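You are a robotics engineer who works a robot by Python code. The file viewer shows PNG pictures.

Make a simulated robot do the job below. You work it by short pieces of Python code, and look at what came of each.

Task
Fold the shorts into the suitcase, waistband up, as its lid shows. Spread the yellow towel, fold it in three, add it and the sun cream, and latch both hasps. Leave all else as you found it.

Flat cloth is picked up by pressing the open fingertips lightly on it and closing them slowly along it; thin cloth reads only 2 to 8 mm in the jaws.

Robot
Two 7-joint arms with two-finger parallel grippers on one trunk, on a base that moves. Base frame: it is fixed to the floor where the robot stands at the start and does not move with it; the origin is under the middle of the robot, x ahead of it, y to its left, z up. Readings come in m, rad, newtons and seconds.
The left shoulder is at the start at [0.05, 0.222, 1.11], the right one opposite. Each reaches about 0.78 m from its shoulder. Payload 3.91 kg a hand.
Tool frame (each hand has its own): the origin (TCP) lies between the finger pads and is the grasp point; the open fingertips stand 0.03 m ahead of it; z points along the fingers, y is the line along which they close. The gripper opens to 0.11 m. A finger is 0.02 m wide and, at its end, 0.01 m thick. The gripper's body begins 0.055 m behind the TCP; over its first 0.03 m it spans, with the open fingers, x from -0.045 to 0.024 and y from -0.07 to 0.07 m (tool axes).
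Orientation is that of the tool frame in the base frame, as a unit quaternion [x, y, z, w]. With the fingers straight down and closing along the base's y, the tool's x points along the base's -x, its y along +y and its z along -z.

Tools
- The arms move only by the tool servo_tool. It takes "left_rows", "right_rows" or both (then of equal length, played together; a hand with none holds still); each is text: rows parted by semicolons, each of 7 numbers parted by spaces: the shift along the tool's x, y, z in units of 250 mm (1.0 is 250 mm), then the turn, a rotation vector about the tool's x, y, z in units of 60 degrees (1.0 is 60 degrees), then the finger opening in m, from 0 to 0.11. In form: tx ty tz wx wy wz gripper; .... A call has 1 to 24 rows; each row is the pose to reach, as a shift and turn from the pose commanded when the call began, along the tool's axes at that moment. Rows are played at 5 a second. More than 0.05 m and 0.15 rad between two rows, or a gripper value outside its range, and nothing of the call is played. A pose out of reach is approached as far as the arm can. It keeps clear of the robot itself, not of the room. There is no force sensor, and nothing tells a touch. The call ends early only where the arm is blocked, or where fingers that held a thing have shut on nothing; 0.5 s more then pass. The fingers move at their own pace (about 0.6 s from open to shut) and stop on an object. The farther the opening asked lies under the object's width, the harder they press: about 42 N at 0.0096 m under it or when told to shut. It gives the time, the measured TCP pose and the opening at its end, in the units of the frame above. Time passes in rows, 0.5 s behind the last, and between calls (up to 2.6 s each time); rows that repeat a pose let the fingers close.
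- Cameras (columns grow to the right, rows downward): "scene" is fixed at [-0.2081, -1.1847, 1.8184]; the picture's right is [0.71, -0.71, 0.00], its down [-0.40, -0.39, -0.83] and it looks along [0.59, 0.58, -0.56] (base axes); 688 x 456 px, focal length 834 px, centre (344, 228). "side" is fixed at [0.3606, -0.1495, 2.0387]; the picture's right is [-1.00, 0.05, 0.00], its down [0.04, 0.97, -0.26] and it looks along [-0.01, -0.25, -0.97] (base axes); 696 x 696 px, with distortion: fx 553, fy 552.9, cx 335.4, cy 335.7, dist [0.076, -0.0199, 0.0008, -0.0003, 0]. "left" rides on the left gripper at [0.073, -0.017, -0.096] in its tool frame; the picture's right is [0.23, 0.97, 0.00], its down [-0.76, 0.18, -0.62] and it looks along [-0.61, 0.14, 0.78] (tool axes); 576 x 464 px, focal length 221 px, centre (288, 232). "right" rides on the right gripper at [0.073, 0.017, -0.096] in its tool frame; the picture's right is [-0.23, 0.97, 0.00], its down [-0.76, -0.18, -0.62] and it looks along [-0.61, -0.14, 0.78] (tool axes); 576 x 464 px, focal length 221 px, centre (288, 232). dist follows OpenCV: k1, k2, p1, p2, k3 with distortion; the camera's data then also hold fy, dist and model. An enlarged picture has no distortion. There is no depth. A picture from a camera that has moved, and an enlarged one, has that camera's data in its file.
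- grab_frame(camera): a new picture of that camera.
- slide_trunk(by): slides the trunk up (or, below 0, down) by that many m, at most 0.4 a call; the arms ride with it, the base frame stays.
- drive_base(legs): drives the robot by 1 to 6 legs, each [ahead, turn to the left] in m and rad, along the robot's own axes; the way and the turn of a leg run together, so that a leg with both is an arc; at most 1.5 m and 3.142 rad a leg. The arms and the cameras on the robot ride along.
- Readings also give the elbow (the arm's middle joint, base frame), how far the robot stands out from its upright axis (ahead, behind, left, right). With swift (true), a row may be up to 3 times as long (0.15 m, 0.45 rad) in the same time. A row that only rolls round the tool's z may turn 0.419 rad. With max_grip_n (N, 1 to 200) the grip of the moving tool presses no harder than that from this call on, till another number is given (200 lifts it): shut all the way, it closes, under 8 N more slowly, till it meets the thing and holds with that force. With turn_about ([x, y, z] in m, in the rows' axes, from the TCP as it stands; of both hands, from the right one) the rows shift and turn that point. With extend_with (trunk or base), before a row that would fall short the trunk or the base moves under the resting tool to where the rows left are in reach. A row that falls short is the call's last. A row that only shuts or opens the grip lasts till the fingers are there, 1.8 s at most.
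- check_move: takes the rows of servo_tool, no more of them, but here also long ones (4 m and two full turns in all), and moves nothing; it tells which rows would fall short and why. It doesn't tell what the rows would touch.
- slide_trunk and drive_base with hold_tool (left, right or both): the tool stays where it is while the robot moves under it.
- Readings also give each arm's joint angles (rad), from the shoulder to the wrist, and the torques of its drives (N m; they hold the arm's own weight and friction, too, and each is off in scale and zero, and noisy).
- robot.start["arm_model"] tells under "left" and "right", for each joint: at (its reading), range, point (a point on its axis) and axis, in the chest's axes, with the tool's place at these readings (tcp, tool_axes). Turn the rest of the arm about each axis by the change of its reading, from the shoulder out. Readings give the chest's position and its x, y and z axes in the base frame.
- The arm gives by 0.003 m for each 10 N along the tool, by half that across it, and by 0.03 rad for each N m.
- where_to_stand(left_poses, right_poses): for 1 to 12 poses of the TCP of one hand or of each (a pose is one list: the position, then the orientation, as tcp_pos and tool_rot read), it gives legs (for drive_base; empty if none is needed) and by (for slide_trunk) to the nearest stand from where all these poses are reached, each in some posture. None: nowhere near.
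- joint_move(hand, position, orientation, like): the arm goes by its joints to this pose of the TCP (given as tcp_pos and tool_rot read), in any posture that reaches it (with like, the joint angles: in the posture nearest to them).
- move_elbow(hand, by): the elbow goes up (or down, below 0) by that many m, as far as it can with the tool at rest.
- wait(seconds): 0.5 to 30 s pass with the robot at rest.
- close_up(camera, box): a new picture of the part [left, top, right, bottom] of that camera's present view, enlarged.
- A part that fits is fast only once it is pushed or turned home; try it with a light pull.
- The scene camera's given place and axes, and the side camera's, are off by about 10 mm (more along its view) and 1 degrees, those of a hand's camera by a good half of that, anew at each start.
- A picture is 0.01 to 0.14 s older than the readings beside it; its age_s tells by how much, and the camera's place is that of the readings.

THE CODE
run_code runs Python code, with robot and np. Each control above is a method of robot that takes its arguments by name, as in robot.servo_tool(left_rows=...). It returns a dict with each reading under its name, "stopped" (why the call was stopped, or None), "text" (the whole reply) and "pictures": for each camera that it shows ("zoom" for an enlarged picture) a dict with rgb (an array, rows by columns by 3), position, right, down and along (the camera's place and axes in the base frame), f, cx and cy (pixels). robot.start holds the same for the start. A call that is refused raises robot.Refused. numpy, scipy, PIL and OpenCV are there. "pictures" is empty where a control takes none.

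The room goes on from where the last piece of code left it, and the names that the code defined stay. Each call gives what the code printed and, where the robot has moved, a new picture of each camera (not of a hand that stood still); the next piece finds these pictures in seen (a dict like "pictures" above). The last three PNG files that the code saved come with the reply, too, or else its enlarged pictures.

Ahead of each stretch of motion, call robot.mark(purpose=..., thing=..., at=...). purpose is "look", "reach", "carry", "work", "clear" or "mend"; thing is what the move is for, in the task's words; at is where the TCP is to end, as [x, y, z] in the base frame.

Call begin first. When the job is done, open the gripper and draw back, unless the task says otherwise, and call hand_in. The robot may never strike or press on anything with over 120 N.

Request:
begin()

```text
The code runs in /workdir/runs/start0.
time: 0.0
left_tcp_pos: [0.4573, 0.1143, 1.1291]
left_tool_rot: [0.0, 1.0, 0.0, 0.0]
left_width: 0.11
left_joint angles: [2.225, 0.443, -1.845, 1.419, -0.997, 1.689, -2.213]
left_joint torques: [14.94, -1.31, 4.43, -2.39, 0.03, 0.18, 0.11]
left_elbow: [0.273, 0.332, 1.274]
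right_tcp_pos: [0.3505, -0.2002, 1.1067]
right_tool_rot: [0.0, 1.0, 0.0, 0.0]
right_width: 0.11
right_joint angles: [2.332, 0.89, -1.819, 1.981, -1.002, 1.71, -2.07]
right_joint torques: [8.48, -2.54, 4.9, -2.64, 0.08, 0.11, -0.02]
right_elbow: [0.2, -0.441, 1.246]
trunk travel left (down, up): [-0.352, 0.131]
robot x, y, heading: [0.0029, -0.0015, -0.0]
stands out: [0.5, 0.29, 0.4, 0.51]
chest position: [-0.0, 0.0001, 1.1098]
chest axes: [[1.0, 0.0, 0.0], [0.0, 1.0, 0.0], [0.0, 0.0, 1.0]]
at 0 s; pictures: scene, right, left, side
```

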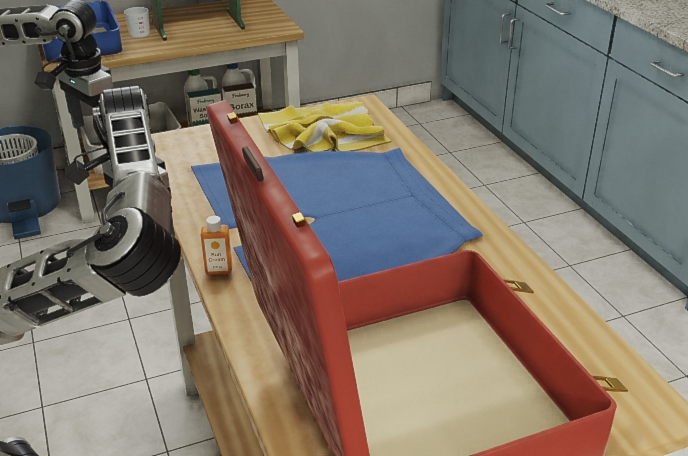

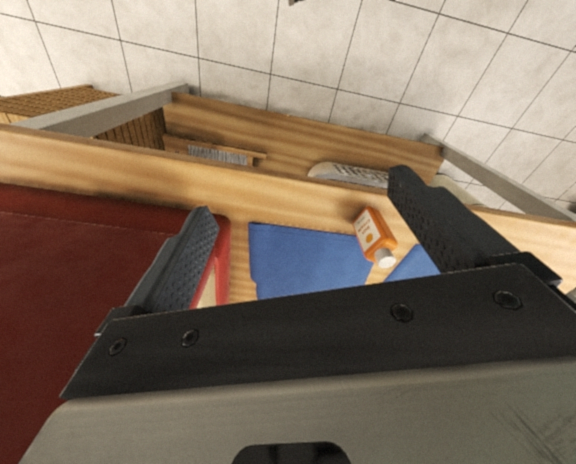

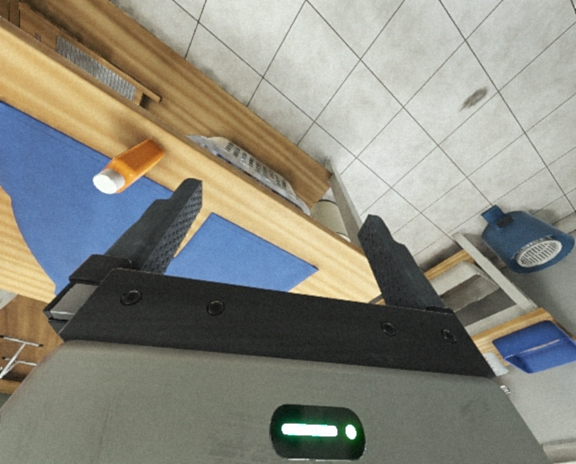

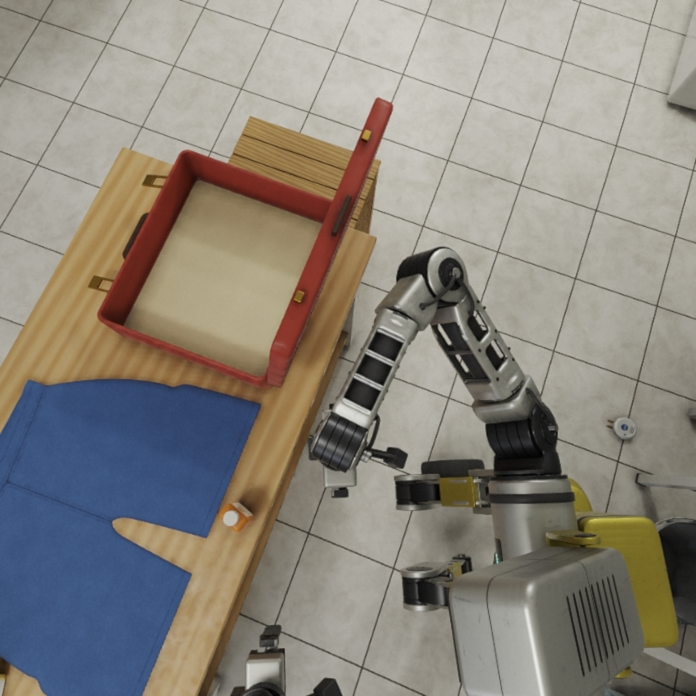

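```python
import json
s=robot.start
for k,v in s.items():
    if k not in('pictures',): print(k, v)
for k,p in s['pictures'].items():
    print(k,{a:(b.shape if a=='rgb' else b) for a,b in p.items()})
r=robot.close_up(camera='scene',box=[170,80,500,300])
r=robot.close_up(camera='side',box=[60,80,420,420])
```

```text
stopped None
text time: 0.0
left_tcp_pos: [0.4573, 0.1143, 1.1291]
left_tool_rot: [0.0, 1.0, 0.0, 0.0]
left_width: 0.11
left_joint angles: [2.225, 0.443, -1.845, 1.419, -0.997, 1.689, -2.213]
left_joint torques: [14.94, -1.31, 4.43, -2.39, 0.03, 0.18, 0.11]
left_elbow: [0.273, 0.332, 1.274]
right_tcp_pos: [0.3505, -0.2002, 1.1067]
right_tool_rot: [0.0, 1.0, 0.0, 0.0]
right_width: 0.11
right_joint angles: [2.332, 0.89, -1.819, 1.981, -1.002, 1.71, -2.07]
right_joint torques: [8.48, -2.54, 4.9, -2.64, 0.08, 0.11, -0.02]
right_elbow: [0.2, -0.441, 1.246]
trunk travel left (down, up): [-0.352, 0.131]
robot x, y, heading: [0.0029, -0.0015, -0.0]
stands out: [0.5, 0.29, 0.4, 0.51]
chest position: [-0.0, 0.0001, 1.1098]
chest axes: [[1.0, 0.0, 0.0], [0.0, 1.0, 0.0], [0.0, 0.0, 1.0]]
time 0.0
left_tcp_pos [0.4573, 0.1143, 1.1291]
left_tool_rot [0.0, 1.0, 0.0, 0.0]
left_width 0.11
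left_joint angles [2.225, 0.443, -1.845, 1.419, -0.997, 1.689, -2.213]
left_joint torques [14.94, -1.31, 4.43, -2.39, 0.03, 0.18, 0.11]
left_elbow [0.273, 0.332, 1.274]
right_tcp_pos [0.3505, -0.2002, 1.1067]
right_tool_rot [0.0, 1.0, 0.0, 0.0]
right_width 0.11
right_joint angles [2.332, 0.89, -1.819, 1.981, -1.002, 1.71, -2.07]
right_joint torques [8.48, -2.54, 4.9, -2.64, 0.08, 0.11, -0.02]
right_elbow [0.2, -0.441, 1.246]
trunk travel left (down, up) [-0.352, 0.131]
robot x, y, heading [0.0029, -0.0015, -0.0]
stands out [0.5, 0.29, 0.4, 0.51]
chest position [-0.0, 0.0001, 1.1098]
chest axes [[1.0, 0.0, 0.0], [0.0, 1.0, 0.0], [0.0, 0.0, 1.0]]
arm_model {'left': {'at': [2.22512, 0.44244, -1.84551, 1.4186, -0.99746, 1.68896, -2.21343], 'range': [[-1.15192, 2.96706], [-0.40143, 2.56563], [-2.56563, 2.56563], [0.03491, 2.51327], [-2.86234, 2.86234], [-2.00713, 2.00713], [-3.00197, 3.00197]], 'point': [[0.05, 0.1578, 0.0], [0.05, 0.2222, 0.0], [0.114, 0.2605, 0.0491], [0.2732, 0.3323, 0.1644], [0.3408, 0.2701, 0.1861], [0.4573, 0.1145, 0.2093], [0.4573, 0.1144, 0.1543]], 'axis': [[0.0, -1.0, 0.0], [-0.6086, 0.0, 0.7934], [-0.717, -0.4282, -0.55], [0.4936, 0.2452, -0.8344], [-0.5952, 0.7948, -0.1185], [0.8005, 0.5994, -0.0005], [0.0, 0.0008, 1.0]], 'slides': [False, False, False, False, False, False, False], 'tcp': [0.4573, 0.1143, 0.0193], 'tool_axes': [[-1.0, -0.0001, 0.0], [-0.0001, 1.0, -0.0008], [0.0, -0.0008, -1.0]]}, 'right': {'at': [2.33159, 0.89047, -1.81898, 1.98165, -1.0013, 1.71025, -2.07014], 'range': [[-1.15192, 2.96706], [-0.40143, 2.56563], [-2.56563, 2.56563], [0.03491, 2.51327], [-2.86234, 2.86234], [-2.00713, 2.00713], [-3.00197, 3.00197]], 'point': [[0.05, -0.1578, 0.0], [0.05, -0.2222, 0.0], [0.0907, -0.2916, 0.0387], [0.1999, -0.4414, 0.1359], [0.2576,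 -0.3706, 0.1595], [0.3504, -0.2003, 0.1869], [0.3504, -0.2003, 0.1319]], 'axis': [[0.0, -1.0, 0.0], [0.6895, 0.0, -0.7243], [0.4556, -0.7773, 0.4338], [-0.5301, 0.1546, 0.8338], [0.4736, 0.8695, 0.1399], [-0.8782, 0.4784, -0.0003], [0.0007, 0.0006, -1.0]], 'slides': [False, False, False, False, False, False, False], 'tcp': [0.3505, -0.2002, -0.0031], 'tool_axes': [[-1.0, -0.0005, -0.0007], [-0.0005, 1.0, 0.0006], [0.0007, 0.0006, -1.0]]}}
scene {'position': array([-0.2081, -1.1847,  1.8184]), 'right': array([ 0.7054, -0.7088,  0.    ]), 'down': array([-0.3961, -0.3943, -0.8292]), 'along': array([ 0.5877,  0.585 , -0.5589]), 'f': 834.3, 'cx': 344.0, 'cy': 228.0, 'age_s': 0.109, 'rgb': (456, 688, 3)}
right {'position': array([ 0.2779, -0.184 ,  1.2017]), 'right': array([0.2255, 0.9743, 0.0013]), 'down': array([ 0.7612, -0.177 ,  0.6239]), 'along': array([ 0.6081, -0.1397, -0.7814]), 'f': 220.9, 'cx': 288.0, 'cy': 232.0, 'age_s': 0.045, 'rgb': (464, 576, 3)}
left {'position': array([0.3841, 0.0974, 1.225 ]), 'right': array([-2.285e-01,  9.735e-01, -4.000e-04]), 'down': array([0.7611, 0.1789, 0.6235]), 'along': array([ 0.6071,  0.1421, -0.7819]), 'f': 220.9, 'cx': 288.0, 'cy': 232.0, 'age_s': 0.038, 'rgb': (464, 576, 3)}
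side {'position': array([ 0.3606, -0.1495,  2.0387]), 'right': array([-0.9989,  0.0463,  0.    ]), 'down': array([ 0.0448,  0.9659, -0.2551]), 'along': array([-0.0118, -0.2549, -0.9669]), 'f': 553.0, 'cx': 335.4, 'cy': 335.7, 'fy': 552.9, 'dist': array([ 0.076 , -0.0199,  0.0008, -0.0003,  0.    ]), 'model': 'radial', 'age_s': 0.094, 'rgb': (696, 696, 3)}
at 0 s; pictures: 002_zoom.png, 003_zoom.png
```

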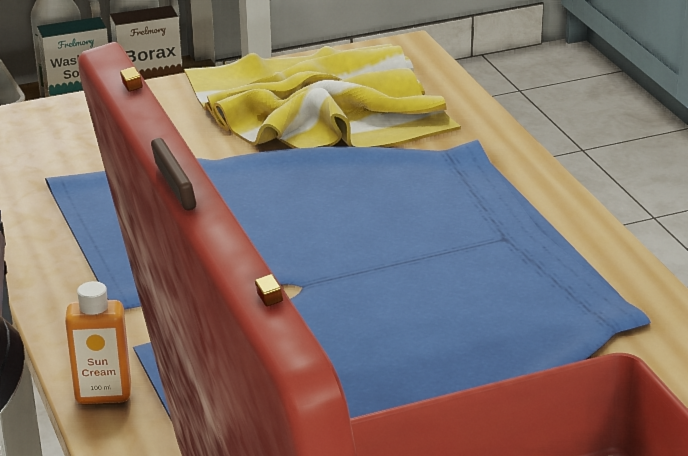

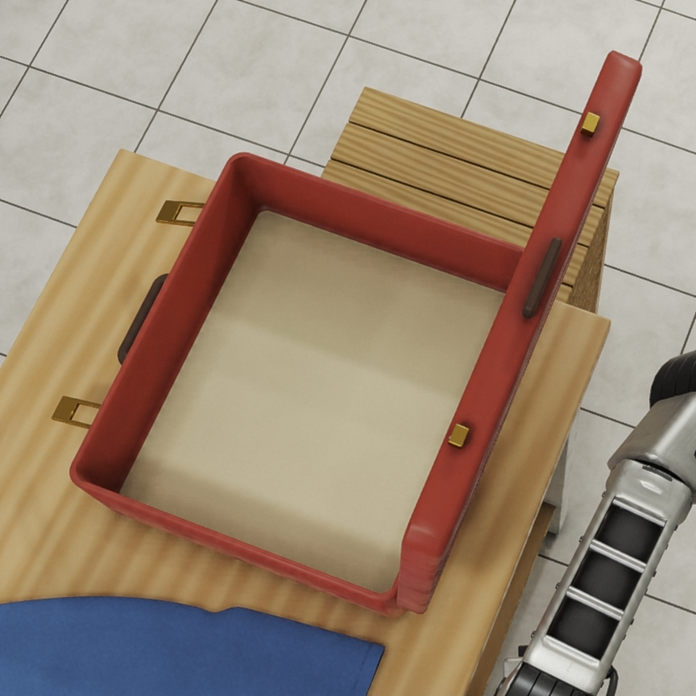

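```python
import cv2
from PIL import Image
from scipy.spatial.transform import Rotation as Rot
np.set_printoptions(precision=4,suppress=True,linewidth=150)
def ray(p,u,v):
    f=p['f']; fy=p.get('fy',f)
    if 'dist' in p and p['dist'] is not None:
        K=np.array([[f,0,p['cx']],[0,fy,p['cy']],[0,0,1.]])
        x,y=cv2.undistortPoints(np.array([[[u,v]]],float),K,np.array(p['dist'],float))[0,0]
    else: x,y=(u-p['cx'])/f,(v-p['cy'])/fy
    d=x*np.array(p['right'])+y*np.array(p['down'])+np.array(p['along'])
    return np.array(p['position'],float),d/np.linalg.norm(d)
def onz(p,u,v,z):
    o,d=ray(p,u,v); return o+d*(z-o[2])/d[2]
def tri(*obs):
    A=np.zeros((3,3));b=np.zeros(3);R=[]
    for p,u,v in obs:
        o,d=ray(p,u,v);M=np.eye(3)-np.outer(d,d);A+=M;b+=M@o;R.append((o,M))
    x=np.linalg.solve(A,b)
    return x,[round(float(np.linalg.norm(M@(x-o))),4) for o,M in R]
def proj(p,X):
    X=np.atleast_2d(X)-np.array(p['position']); z=X@np.array(p['along']);x=X@np.array(p['right'])/z;y=X@np.array(p['down'])/z
    if 'dist' in p and p['dist'] is not None:
        k1,k2,p1,p2,k3=p['dist'];r2=x*x+y*y;s=1+k1*r2+k2*r2*r2+k3*r2**3
        x,y=x*s+2*p1*x*y+p2*(r2+2*x*x),y*s+p1*(r2+2*y*y)+2*p2*x*y
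    return np.stack([p['f']*x+p['cx'],p.get('fy',p['f'])*y+p['cy']],1)
S0=robot.start['pictures']
sc,sd=S0['scene'],S0['side']
pts={'case rim far-left':((472,251),(100,316)),'case rim far-right':((615,404),(186,151)),
'hasp L tip':((530,287),(91,282)),'hasp R tip':((624,385),(145,181)),'catch L':((298,216),(299,296)),'catch R?':((232,116),(366,135)),
'cap':((213,219),(230,518)),'waist R':((482,235),(29,381)),'crotch':((314,218),(113,523)),'waist mid':((413,196),(9,484))}
for k,(a,b) in pts.items(): print(k,*tri((sc,*a),(sd,*b)))
print('catch swapped',tri((sc,232,116),(sd,299,296)),tri((sc,298,216),(sd,366,135)))
r=robot.close_up(camera='side',box=[0,350,346,696])
r=robot.close_up(camera='scene',box=[420,220,688,456])
r=robot.close_up(camera='scene',box=[240,80,420,200])
```

```text
case rim far-left [ 0.8151 -0.4949  0.9553] [0.0054, 0.0054]
case rim far-right [ 0.6535 -0.8664  0.9575] [0.0011, 0.0011]
hasp L tip [ 0.8636 -0.5914  0.8994] [0.0037, 0.0037]
hasp R tip [ 0.7608 -0.8331  0.8964] [0.0015, 0.0015]
catch L [ 0.4182 -0.4525  1.1858] [0.0144, 0.0144]
catch R? [ 0.2868 -0.5527  1.4316] [0.02, 0.02]
cap [ 0.5504 -0.0933  0.9598] [0.0074, 0.0074]
waist R [ 0.9978 -0.3906  0.8504] [0.005, 0.005]
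crotch [ 0.8065 -0.0925  0.8428] [0.0061, 0.0061]
waist mid [ 1.0209 -0.1821  0.8423] [0.0035, 0.0035]
catch swapped (array([ 0.3926, -0.3894,  1.3322]), [0.0067, 0.0067]) (array([ 0.2892, -0.6284,  1.3342]), [0.0059, 0.0059])
at 0 s; pictures: 004_zoom.png, 005_zoom.png, 006_zoom.png
```

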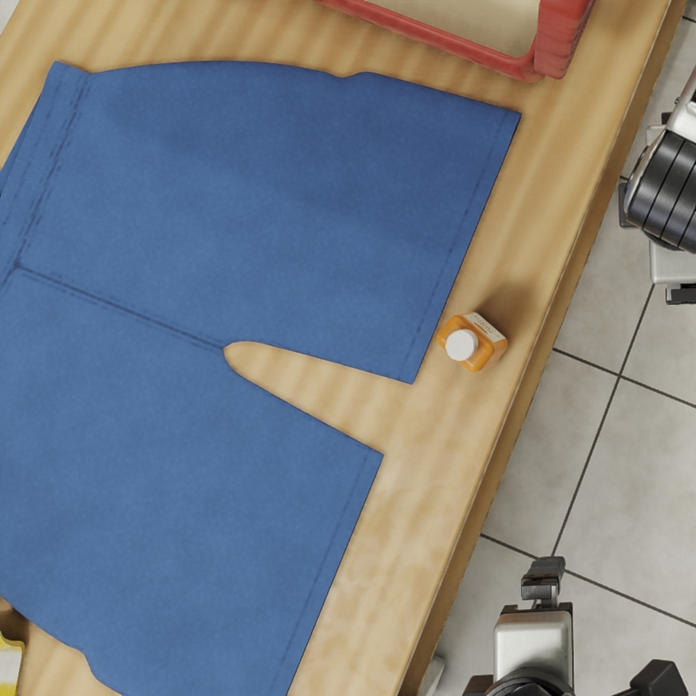

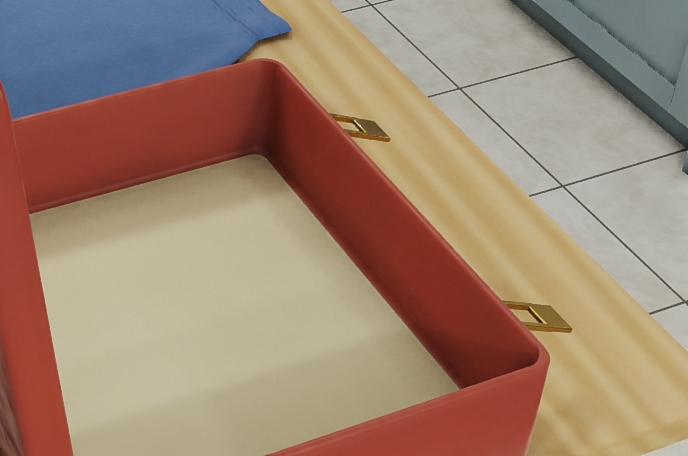

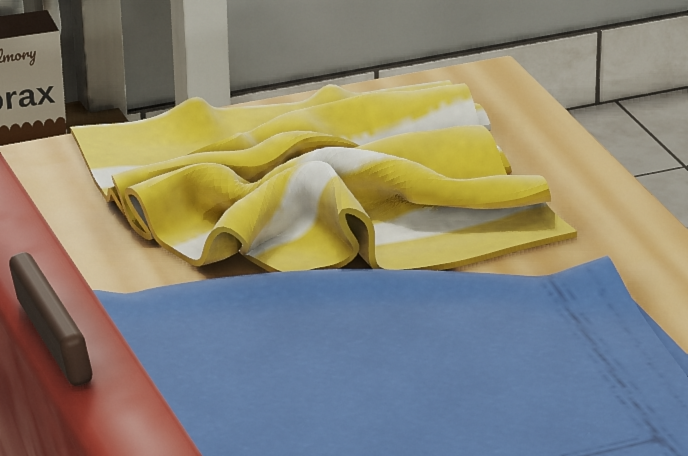

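```python
def plan(p,z,x0,x1,y0,y1,res=0.002,grid=0.1,M=None):
    # picture: up=+x , left=+y ; M maps (a,b)->(x,y) if given
    xs=np.arange(x1,x0,-res); ys=np.arange(y1,y0,-res)
    X,Y=np.meshgrid(xs,ys,indexing='ij')
    P=np.stack([X.ravel(),Y.ravel(),np.full(X.size,z)],1)
    if M is not None: P=M(P)
    uv=proj(p,P).astype(np.float32)
    depth=(P-np.array(p['position']))@np.array(p['along'])
    uv[depth<0.02]=-1
    if p.get('dist') is not None:
        q=(P-np.array(p['position']));rr=np.hypot(q@p['right'],q@p['down'])/np.maximum(depth,1e-3);uv[rr>1.2]=-1
    im=cv2.remap(p['rgb'],uv[:,0].reshape(X.shape),uv[:,1].reshape(X.shape),cv2.INTER_CUBIC).copy()
    if grid:
        ov=im.copy()
        for g in np.arange(np.ceil(x0/grid)*grid,x1,grid):
            r=int(round((x1-g)/res)); cv2.line(ov,(0,r),(im.shape[1],r),(255,255,255),1); cv2.putText(im,'%.2f'%g,(2,r-2),0,0.4,(0,255,0),1);cv2.putText(ov,'%.2f'%g,(2,r-2),0,0.4,(0,255,0),1)
        for g in np.arange(np.ceil(y0/grid)*grid,y1,grid):
            c=int(round((y1-g)/res)); cv2.line(ov,(c,0),(c,im.shape[0]),(255,255,255),1); cv2.putText(im,'%.2f'%g,(c+2,12),0,0.4,(0,255,0),1);cv2.putText(ov,'%.2f'%g,(c+2,12),0,0.4,(0,255,0),1)
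        im=cv2.addWeighted(im,0.7,ov,0.3,0)
    return im
def save(im,n): Image.fromarray(im).save(n)
save(np.hstack([plan(sd,0.84,0.2,1.5,-1.1,0.7,0.0025),plan(sc,0.84,0.2,1.5,-1.1,0.7,0.0025)]),'a.png')
save(np.hstack([plan(sd,0,-1,3.2,-2.4,2.2,0.006,0.5),plan(sc,0,-1,3.2,-2.4,2.2,0.006,0.5)]),'b.png')
for n,p in [('farR',(123,149)),('nearR',(375,236)),('near2',(199,695)),('far2',(0,366))]: print(n,onz(sd,*p,0.84))
for n,p in [('farL',(373,94)),('nearL',(153,134))]: print(n,onz(sc,*p,0.84))
```

```text
farR [ 0.8365 -0.9553  0.84  ]
nearR [ 0.2419 -0.7031  0.84  ]
near2 [0.6318 0.2143 0.84  ]
far2 [ 1.0717 -0.4318  0.84  ]
farL [1.3451 0.2487 0.84  ]
nearL [0.7816 0.4794 0.84  ]
at 0 s; pictures: a.png, b.png
```

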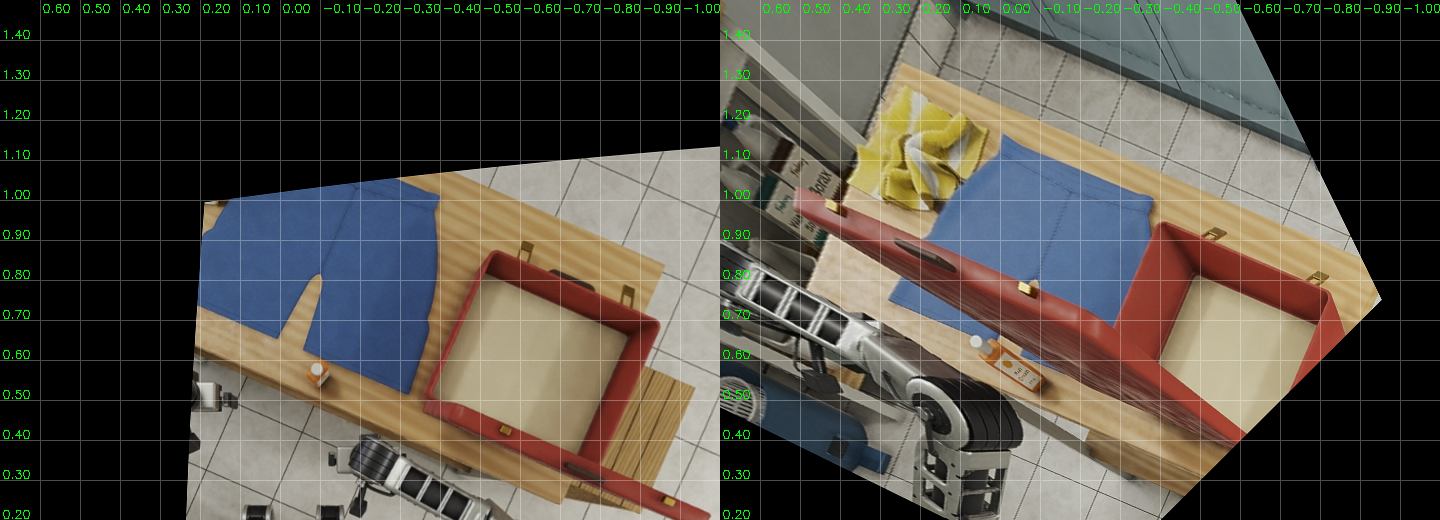

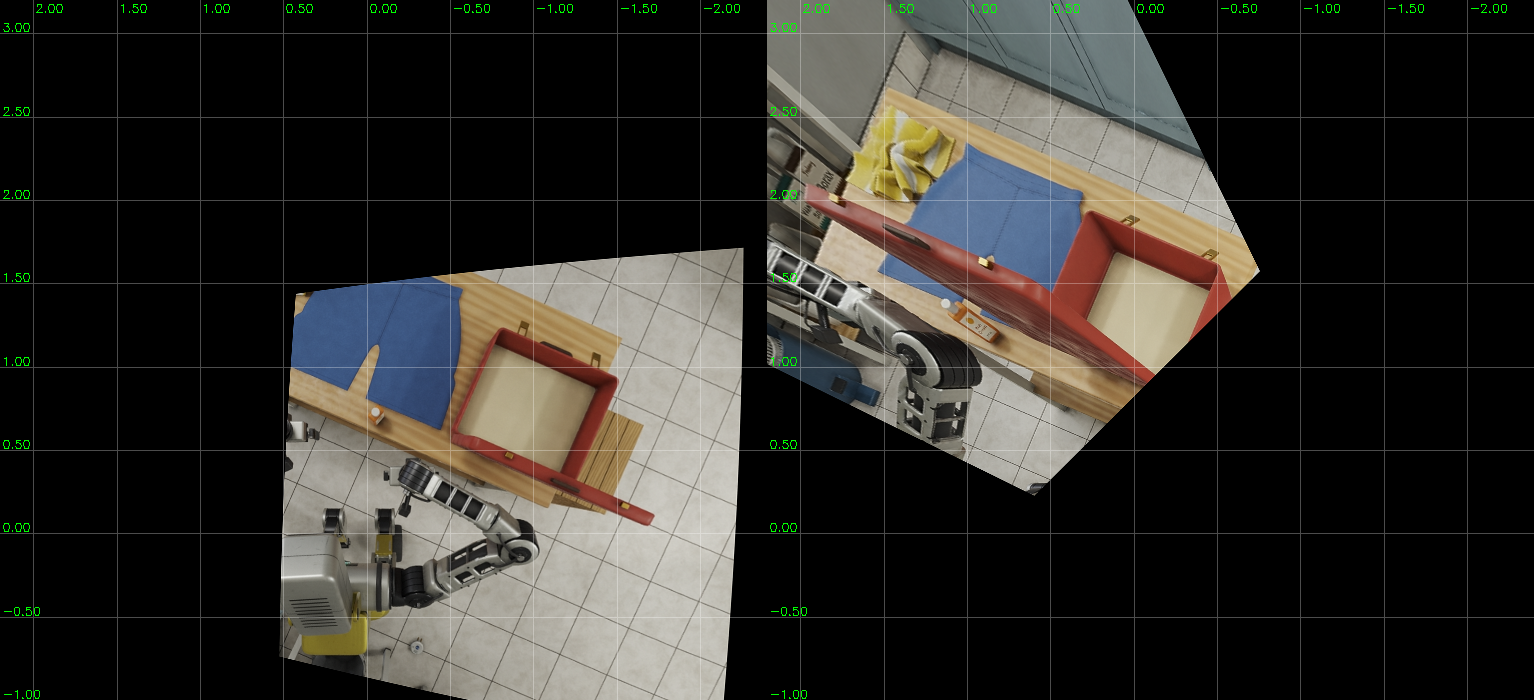

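```python
TH=np.radians(-23.0)
A=np.array([np.cos(TH),np.sin(TH),0]);B=np.array([-np.sin(TH),np.cos(TH),0]);Z=np.array([0,0,1.])
RT=np.stack([A,B,Z],1)
def W(p): return np.asarray(p,float)@RT.T     # table frame -> base frame
def T(p): return np.asarray(p,float)@RT
save(np.hstack([plan(sd,0.84,0.4,1.25,-0.7,0.85,0.002,M=W),plan(sc,0.84,0.4,1.25,-0.7,0.85,0.002,M=W)]),'a.png')
save(np.hstack([plan(sd,0,-1,2.8,-2.4,2.2,0.006,0.5,M=W),plan(sc,0,-1,2.8,-2.4,2.2,0.006,0.5,M=W)]),'b.png')
r=robot.close_up(camera='side',box=[370,370,696,696]); save(r['pictures']['zoom']['rgb'],'c.png')
Rdown=np.array([[-1,0,0],[0,1,0],[0,0,-1.]])
def q(Rm): return list(Rot.from_matrix(Rm).as_quat())
for a,b in [(0.7,0.2),(0.8,0.2),(0.9,0.2),(1.0,0.2),(1.05,0.2),(0.76,-0.34),(1.0,-0.34)]:
    pose=list(W([a,b,0.86]))+q(RT@Rdown)
    try:
        r=robot.where_to_stand(right_poses=[pose]); print(a,b,r['text'])
    except Exception as e: print(a,b,e)
```

```text
0.7 0.2 legs: [[0.225, 0.0]]
by: 0.0
0.8 0.2 legs: [[0.225, 0.0], [0.0, 0.524]]
by: 0.0
0.9 0.2 legs: [[0.225, 0.0], [0.0, 1.047]]
by: 0.0
1.0 0.2 legs: None
by: None
1.05 0.2 legs: None
by: None
0.76 -0.34 legs: [[0.0, -0.785], [0.2121, 0.0], [0.0, 0.785]]
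by: 0.0
1.0 -0.34 legs: [[0.0, -0.602], [1.4562, 0.0], [0.0, 0.079]]
by: 0.0
at 0 s; pictures: scene, side, a.png, b.png, c.png
```

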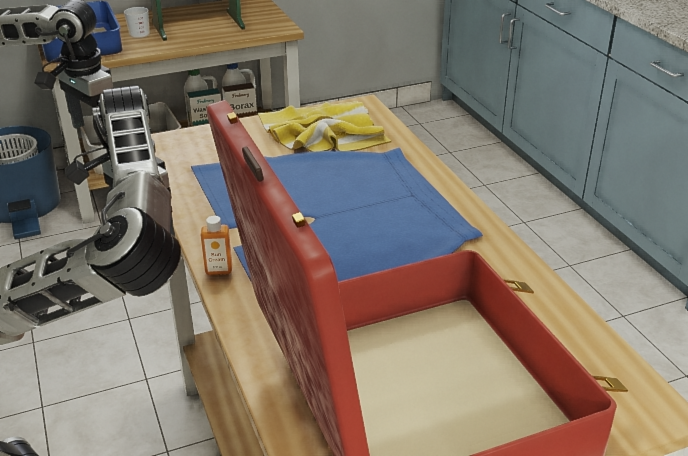

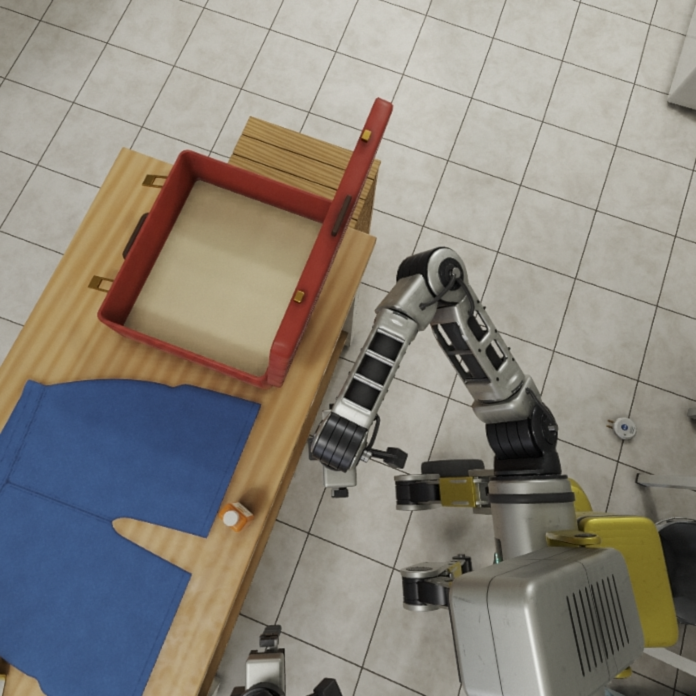

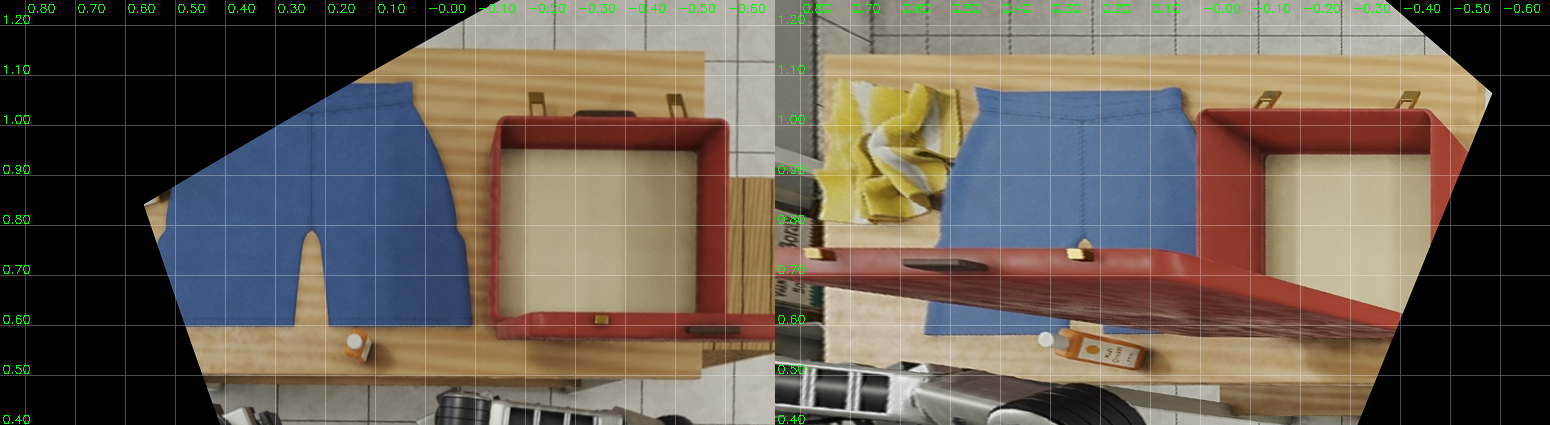

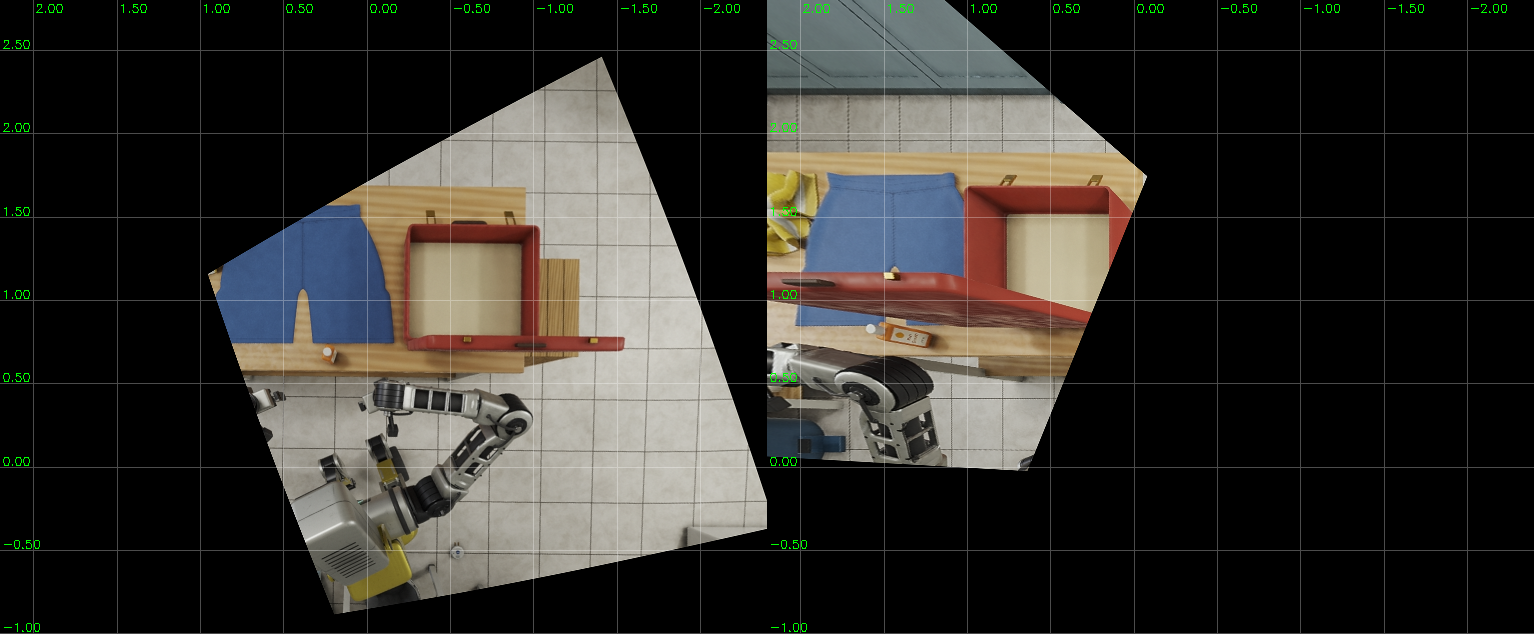

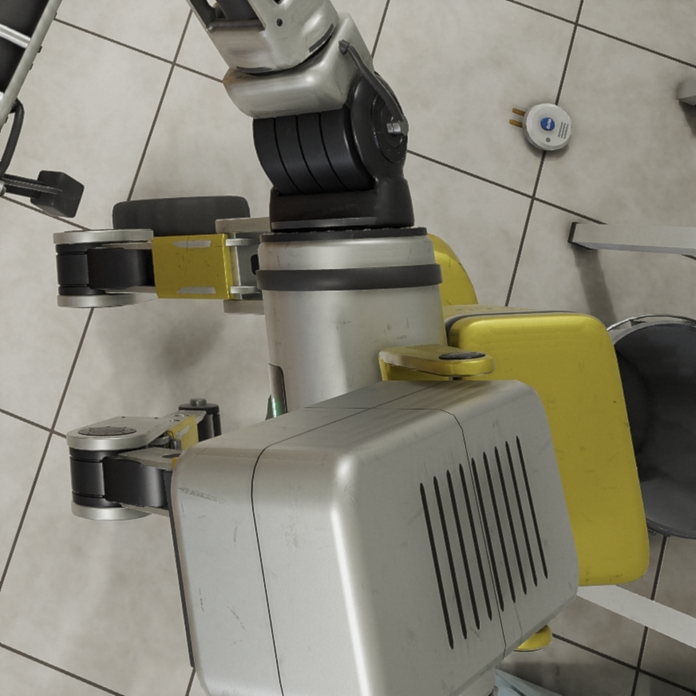

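```python
for n,p in [('t2 front-left foot',(88,222)),('bucket foot',(26,238)),('wall/cabinet',(440,97)),('wall base',(385,108)),('cab toe',(688,312)),('table leg foot',(191,394)),('bucket R',(55,205))]:
    print(n,T(onz(sc,*p,0)))
for z in (0.75,0.8,0.85,0.9):
    print(z,'t2 top corners',T(onz(sc,42,77,z)),T(onz(sc,304,31,z)))
Lc,Rc=S0['left'],S0['right']
for n,p in [('bucket',(483,232)),('pedal',(490,210)),('t2 foot',(453,236)),('leg foot',(329,160)),('plug',(474,98))]:
    print('L',n,T(onz(Lc,*p,0)))
for n,p in [('leg foot',(640,480)),('bucket',(657,560)),('plug',(622,427)),('grey',(668,102))]:
    print('side',n,T(onz(sd,*p,0)))
for n,p in [('lid top R',(385,100)),('lid top L',(283,335)),('lid top L out',(297,345))]: print(n,T(onz(sd,*p,1.325)))
r1=robot.close_up(camera='scene',box=[0,0,345,240])
r2=robot.close_up(camera='left',box=[300,100,576,464])
r3=robot.close_up(camera='right',box=[0,0,400,320])
```

```text
t2 front-left foot [0.369  1.7468 0.    ]
bucket foot [0.1333 1.7229 0.    ]
wall/cabinet [2.1888 2.2472 0.    ]
wall base [1.877  2.2367 0.    ]
cab toe [ 2.1768  0.4151 -0.    ]
table leg foot [ 0.5242  0.6725 -0.    ]
bucket R [0.2623 1.9251 0.    ]
0.75 t2 top corners [0.3111 1.4369 0.75  ] [1.2062 1.5012 0.75  ]
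0.8 t2 top corners [0.3092 1.3148 0.8   ] [1.1624 1.3761 0.8   ]
0.85 t2 top corners [0.3074 1.1927 0.85  ] [1.1187 1.251  0.85  ]
0.9 t2 top corners [0.3055 1.0707 0.9   ] [1.0749 1.1259 0.9   ]
L bucket [0.2871 1.9314 0.    ]
L pedal [0.1709 1.7773 0.    ]
L t2 foot [0.4323 1.7955 0.    ]
L leg foot [0.5494 0.6963 0.    ]
L plug [-0.0821  1.0495  0.    ]
side leg foot [-0.5995 -0.383   0.    ]
side bucket [-0.7023 -0.1479  0.    ]
side plug [-0.5037 -0.5414  0.    ]
side grey [-0.3658 -1.9196  0.    ]
lid top R [ 0.5126 -0.538   1.325 ]
lid top L [ 0.5217 -0.1499  1.325 ]
lid top L out [ 0.4992 -0.1436  1.325 ]
at 0 s; pictures: 016_zoom.png, 017_zoom.png, 018_zoom.png
```

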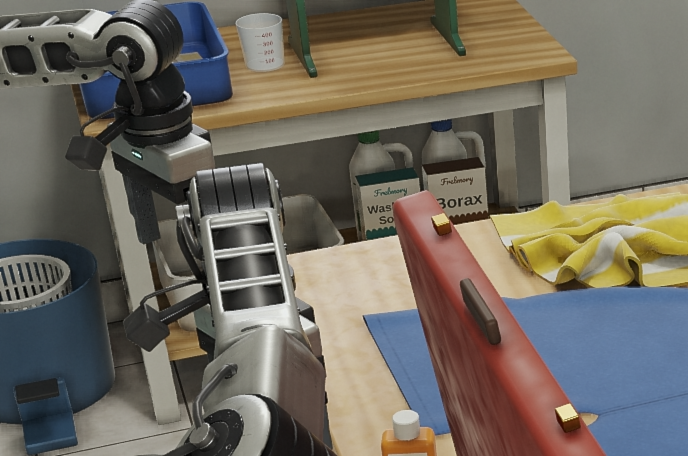

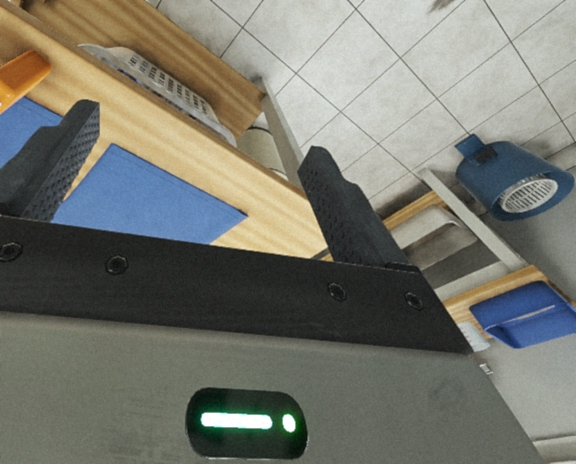

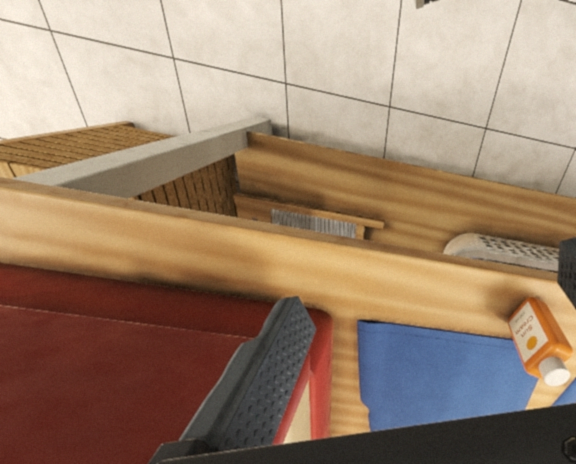

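```python
def simlegs(p0,legs,n=40):
    a,b,h=p0;out=[(a,b,h)]
    for s,t in legs:
        for i in range(n):
            a+=s/n*np.cos(h+t/n/2);b+=s/n*np.sin(h+t/n/2);h+=t/n;out.append((a,b,h))
    return np.array(out)
def boxd(P,bx):
    return np.hypot(np.maximum(np.maximum(bx[0]-P[:,0],P[:,0]-bx[1]),0),np.maximum(np.maximum(bx[2]-P[:,1],P[:,1]-bx[3]),0))
def body(tr,p): return np.stack([tr[:,0]+p[0]*np.cos(tr[:,2])-p[1]*np.sin(tr[:,2]),tr[:,1]+p[0]*np.sin(tr[:,2])+p[1]*np.cos(tr[:,2])],1)
high=[((0.2,-0.441),.07),((0.275,-0.32),.06),((0.35,-0.2),.075),((0.457,0.114),.075),((0.273,0.332),.07)]
low=[((0.2,0.12),.07),((0.2,-0.12),.07),((0,0.15),.08),((0,-0.15),.08),((-0.22,.1),.08),((-0.22,-.1),.08)]
def clear(tr):
    o={}
    o['lid']=min((boxd(body(tr,p),(0.495,0.62,-0.545,-0.13))-r).min() for p,r in high)
    for n,bx in [('table',(0.485,1.15,-0.55,0.78)),('t2',(0.3,1.35,1.66,2.25)),('mop',(-0.1,0.3,1.68,2.2)),('cab',(2.13,3,-2,2.3)),('behind',(-1.2,-0.58,-0.45,0.6))]:
        o[n]=min((boxd(body(tr,p),bx)-r).min() for p,r in low+(high if n in('t2','cab') else []))
    return {k:round(float(v),3) for k,v in o.items()}
d=np.radians
for legs in ([[0,d(67)]],[[0.3,d(67)]],[[-0.1,d(67)]],[[-0.15,d(67)]],[[-0.2,d(67)]]):
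    tr=simlegs((0,0,d(23)),legs);print(legs,tr[-1],clear(tr))
legs=[[-0.15,d(67)],[0.93,0],[0.42*np.pi/2,-np.pi/2],[0.6,0]]
tr=simlegs((0,0,d(23)),legs);print(tr[40::40],clear(tr))
r=robot.close_up(camera='left',box=[420,50,530,140])
```

```text
[[0, np.float64(1.1693705988362009)]] [0.     0.     1.5708] {'lid': -0.042, 'table': 0.182, 't2': 1.141, 'mop': 1.377, 'cab': 1.576, 'behind': 0.258}
[[0.3, np.float64(1.1693705988362009)]] [0.1563 0.2362 1.5708] {'lid': -0.07, 'table': 0.089, 't2': 0.926, 'mop': 1.174, 'cab': 1.435, 'behind': 0.258}
[[-0.1, np.float64(1.1693705988362009)]] [-0.0521 -0.0787  1.5708] {'lid': -0.013, 'table': 0.184, 't2': 1.185, 'mop': 1.402, 'cab': 1.619, 'behind': 0.246}
[[-0.15, np.float64(1.1693705988362009)]] [-0.0782 -0.1181  1.5708] {'lid': 0.004, 'table': 0.184, 't2': 1.19, 'mop': 1.409, 'cab': 1.639, 'behind': 0.233}
[[-0.2, np.float64(1.1693705988362009)]] [-0.1042 -0.1574  1.5708] {'lid': 0.022, 'table': 0.184, 't2': 1.19, 'mop': 1.414, 'cab': 1.655, 'behind': 0.218}
[[-0.0782 -0.1181  1.5708]
 [-0.0782  0.8119  1.5708]
 [ 0.3419  1.2319 -0.    ]
 [ 0.9419  1.2319 -0.    ]] {'lid': 0.004, 'table': 0.184, 't2': -0.022, 'mop': 0.219, 'cab': 0.656, 'behind': 0.233}
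at 0 s; pictures: 019_zoom.png
```

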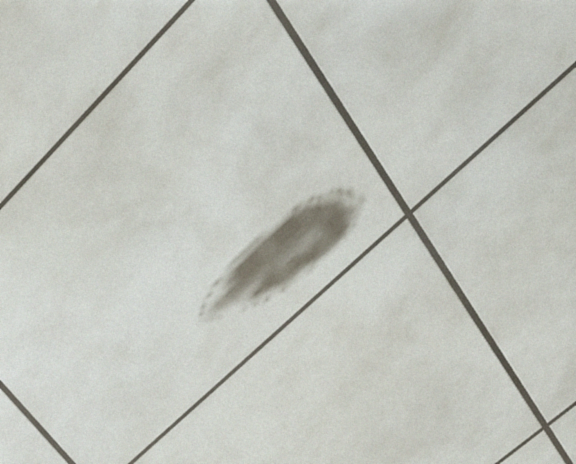

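```python
legs=[[-0.17,d(25)],[0.0,d(42)],[0.88,0],[0.42*np.pi/2,-np.pi/2],[0.42,0]]
tr=simlegs((0,0,d(23)),legs);print(tr[40::40],clear(tr))
def base(r):
    x,y,h=r['robot x, y, heading'];p=T([x,y,0]);return np.array([p[0],p[1],h-TH])
if clear(tr)['lid']>0.035:
    robot.mark(purpose='reach',thing='shorts (drive round to the suitcase front)',at=list(W([1.1,1.0,1.11])))
    r=robot.drive_base(legs=[[float(a),float(b)] for a,b in legs]);print(r['text']);print(base(r))
```

```text
[[-0.1373 -0.0979  0.8378]
 [-0.1373 -0.0979  1.5708]
 [-0.1373  0.7821  1.5708]
 [ 0.2827  1.2021 -0.    ]
 [ 0.7027  1.2021 -0.    ]] {'lid': 0.051, 'table': 0.184, 't2': 0.008, 'mop': 0.248, 'cab': 0.895, 'behind': 0.141}
time: 17.3
left_tcp_pos: [1.3975, 0.828, 1.1288]
left_tool_rot: [0.199, 0.98, 0.0, 0.0]
left_width: 0.11
left_joint angles: [2.222, 0.443, -1.843, 1.419, -1.0, 1.689, -2.211]
left_joint torques: [14.84, -1.13, 4.4, -2.54, 0.01, 0.18, 0.1]
left_elbow: [1.313, 1.1, 1.274]
right_tcp_pos: [1.1767, 0.5794, 1.1064]
right_tool_rot: [0.198, 0.98, 0.0, 0.0]
right_width: 0.11
right_joint angles: [2.328, 0.892, -1.817, 1.983, -1.004, 1.712, -2.07]
right_joint torques: [8.59, -2.67, 4.88, -2.57, 0.09, 0.11, -0.04]
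right_elbow: [0.944, 0.416, 1.245]
trunk travel left (down, up): [-0.352, 0.131]
robot x, y, heading: [0.931, 0.9019, -0.396]
stands out: [0.5, 0.29, 0.4, 0.51]
chest position: [0.9317, 0.9004, 1.1098]
chest axes: [[0.9214, -0.3887, 0.0], [0.3887, 0.9214, 0.0], [0.0, 0.0, 1.0]]
stopped in leg 5: the robot was blocked (the scanner: something stands in the base's way); the commanded pose is now the measured one
[0.5046 1.194  0.0054]
at 17 s; pictures: scene, right, left, side
```

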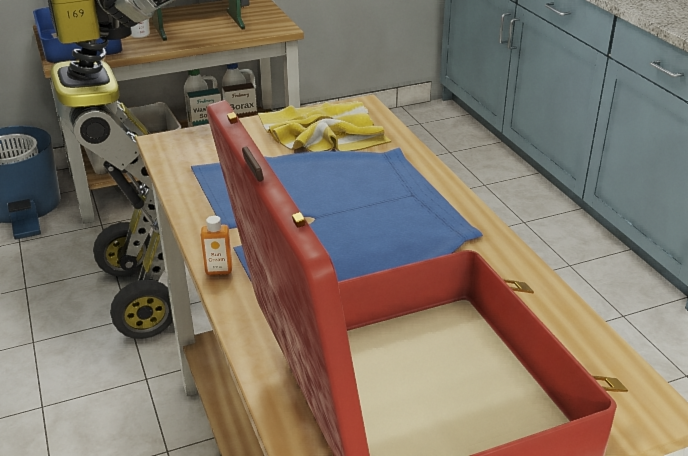

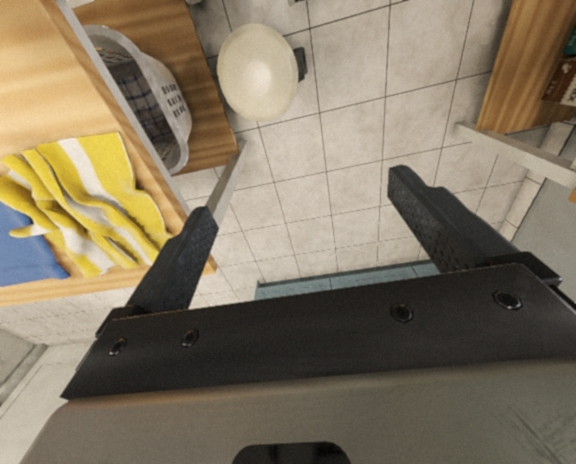

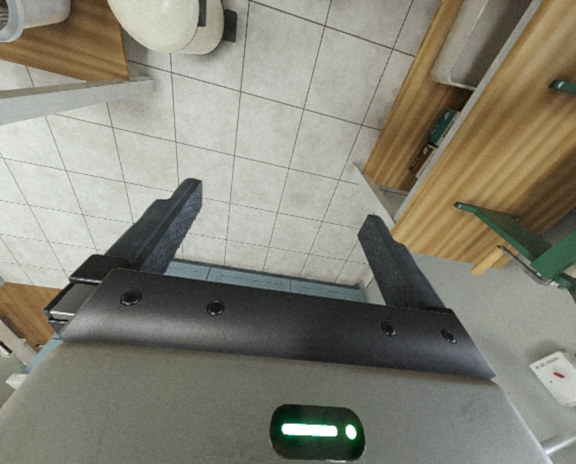

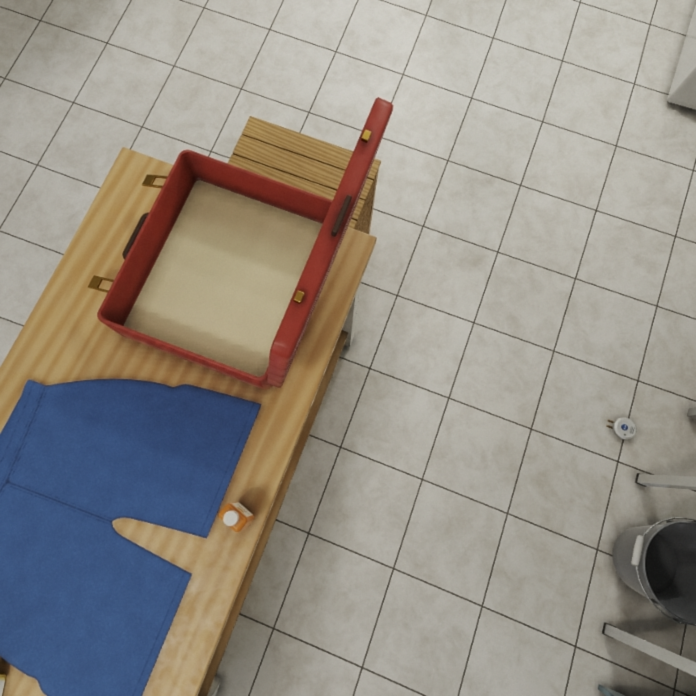

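```python
P1=dict(seen); L1,R1=P1['left'],P1['right']
print(T(L1['position']),T(R1['position']))
def tt(*o):
    x,e=tri(*o);return T(x),e
print('pedal',tt((L1,236,26),(R1,305,63)))
print('t leg foot',tt((L1,153,86),(R1,245,143)))
print('t2 foot',tt((L1,355,166),(R1,457,128)))
print('t2 shelf corner',tt((L1,363,172),(R1,476,126)))
for z in(0.6,0.65,0.7): print(z,T(onz(L1,392,250,z)),T(onz(L1,546,0,z)),T(onz(sc,304,31,z)),T(onz(sc,42,77,z)))
print('green foot',tt((L1,457,205),(P1['scene'],243,27)))
print('wheels',T(onz(P1['scene'],139,311,0.1)),T(onz(P1['scene'],117,250,0.1)),T(onz(P1['scene'],141,338,0.0)),T(onz(P1['scene'],122,276,0.0)))
save(np.hstack([plan(L1,0,0.3,2.3,0.5,2.1,0.003,0.1,M=W),plan(R1,0,0.3,2.3,0.5,2.1,0.003,0.1,M=W)]),'a.png')
r=robot.close_up(camera='right',box=[0,100,200,300]); TW1=r['pictures']['zoom'];save(TW1['rgb'],'b.png')
r=robot.close_up(camera='scene',box=[20,0,340,350]);save(r['pictures']['zoom']['rgb'],'c.png')
```

```text
[0.8897 1.2909 1.2247] [0.7844 1.0092 1.2015]
pedal (array([0.8356, 1.0717, 0.0305]), [0.0121, 0.0121])
t leg foot (array([ 1.1238,  0.6906, -0.0492]), [0.0272, 0.0272])
t2 foot (array([ 1.27  ,  1.7823, -0.0058]), [0.0129, 0.0129])
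t2 shelf corner (array([1.2442, 1.791 , 0.1106]), [0.0217, 0.0217])
0.6 [1.3682 1.8174 0.6   ] [0.689  1.7648 0.6   ] [1.3374 1.8765 0.6   ] [0.3167 1.8032 0.6   ]
0.65 [1.3299 1.7753 0.65  ] [0.7051 1.7269 0.65  ] [1.2937 1.7514 0.65  ] [0.3148 1.6811 0.65  ]
0.7 [1.2916 1.7331 0.7   ] [0.7212 1.689  0.7   ] [1.2499 1.6263 0.7   ] [0.313 1.559 0.7  ]
green foot (array([1.0968, 1.8606, 0.6597]), [0.0143, 0.0143])
wheels [0.4424 0.9962 0.1   ] [0.4336 1.3639 0.1   ] [0.4326 0.9822 0.    ] [0.4327 1.342  0.    ]
at 17 s; pictures: a.png, b.png, c.png
```

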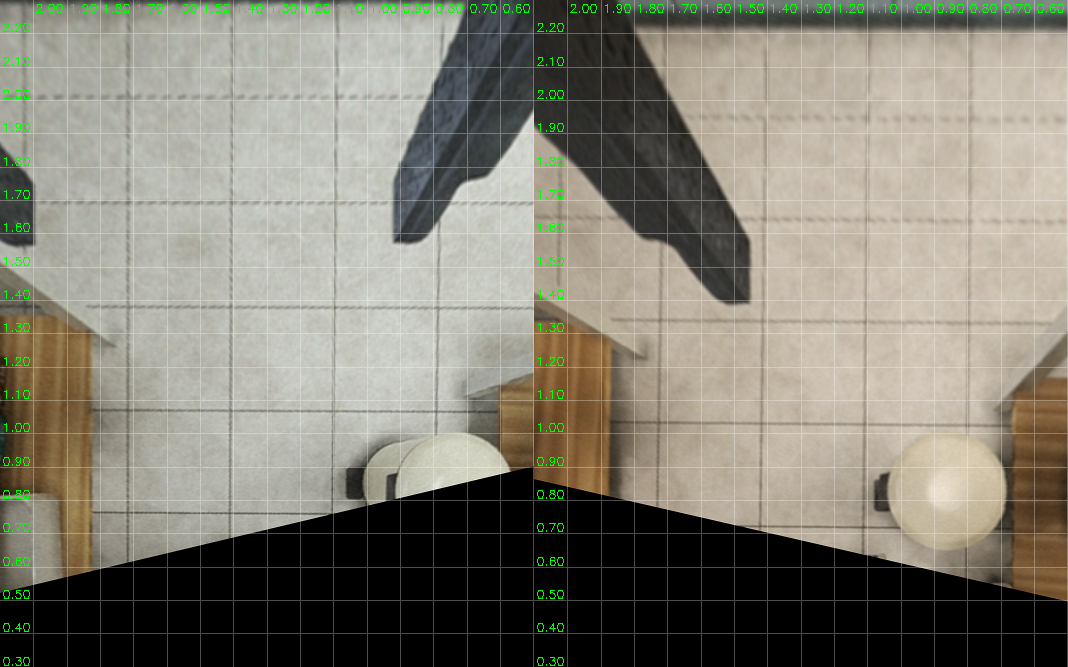

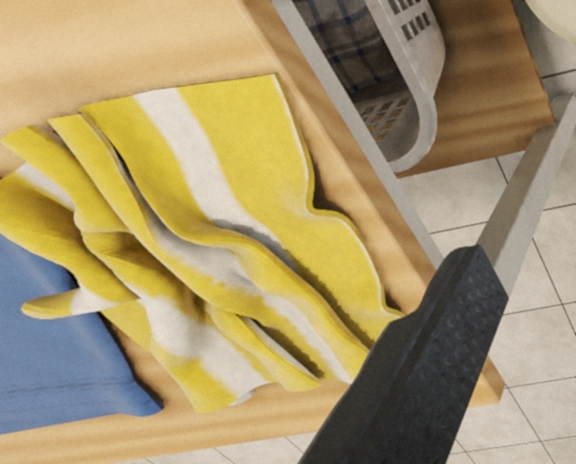

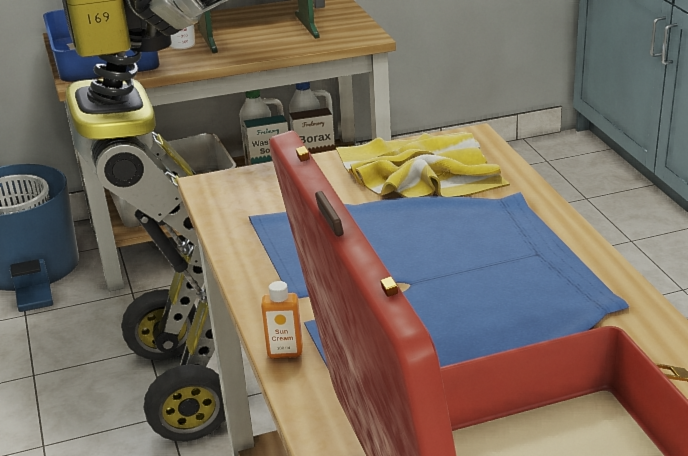

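```python
p0=np.array([0.5046,1.194,0.0054])
legs=[[0.0,d(45)-0.0054],[0.17,0],[0.2,-d(45)],[0.38,0],[0.42*np.pi/2,-np.pi/2]]
tr=simlegs(p0,legs);print(tr[40::40],clear(tr))
robot.mark(purpose='reach',thing='shorts (drive round to the suitcase front)',at=list(W([1.42,0.62,1.11])))
r=robot.drive_base(legs=[[float(a),float(b)] for a,b in legs]);print(r['text']);print(base(r))
```

```text
[[ 0.5046  1.194   0.7854]
 [ 0.6248  1.3142  0.7854]
 [ 0.8049  1.3888  0.    ]
 [ 1.1849  1.3888  0.    ]
 [ 1.6049  0.9688 -1.5708]] {'lid': 0.818, 'table': 0.119, 't2': -0.075, 'mop': 0.246, 'cab': 0.075, 'behind': 0.915}
time: 21.8
left_tcp_pos: [1.3255, 1.1837, 1.1286]
left_tool_rot: [-0.192, 0.981, 0.0, 0.0]
left_width: 0.11
left_joint angles: [2.222, 0.445, -1.841, 1.422, -1.0, 1.689, -2.211]
left_joint torques: [14.87, -1.48, 4.2, -2.56, 0.0, 0.2, 0.15]
left_elbow: [1.073, 1.317, 1.273]
right_tcp_pos: [1.3455, 0.8514, 1.1064]
right_tool_rot: [-0.192, 0.981, 0.0, 0.0]
right_width: 0.11
right_joint angles: [2.328, 0.892, -1.817, 1.981, -1.004, 1.712, -2.07]
right_joint torques: [8.56, -2.63, 4.85, -2.77, 0.1, 0.1, -0.03]
right_elbow: [1.296, 0.571, 1.245]
trunk travel left (down, up): [-0.352, 0.131]
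robot x, y, heading: [0.9464, 0.9044, 0.382]
stands out: [0.5, 0.29, 0.4, 0.51]
chest position: [0.9451, 0.9058, 1.1098]
chest axes: [[0.9269, 0.3754, 0.0], [-0.3754, 0.9269, 0.0], [0.0, 0.0, 1.0]]
stopped in leg 2: the robot was blocked (the scanner: something stands in the base's way); the commanded pose is now the measured one
[0.5178 1.2023 0.7834]
at 22 s; pictures: scene, right, left, side
```

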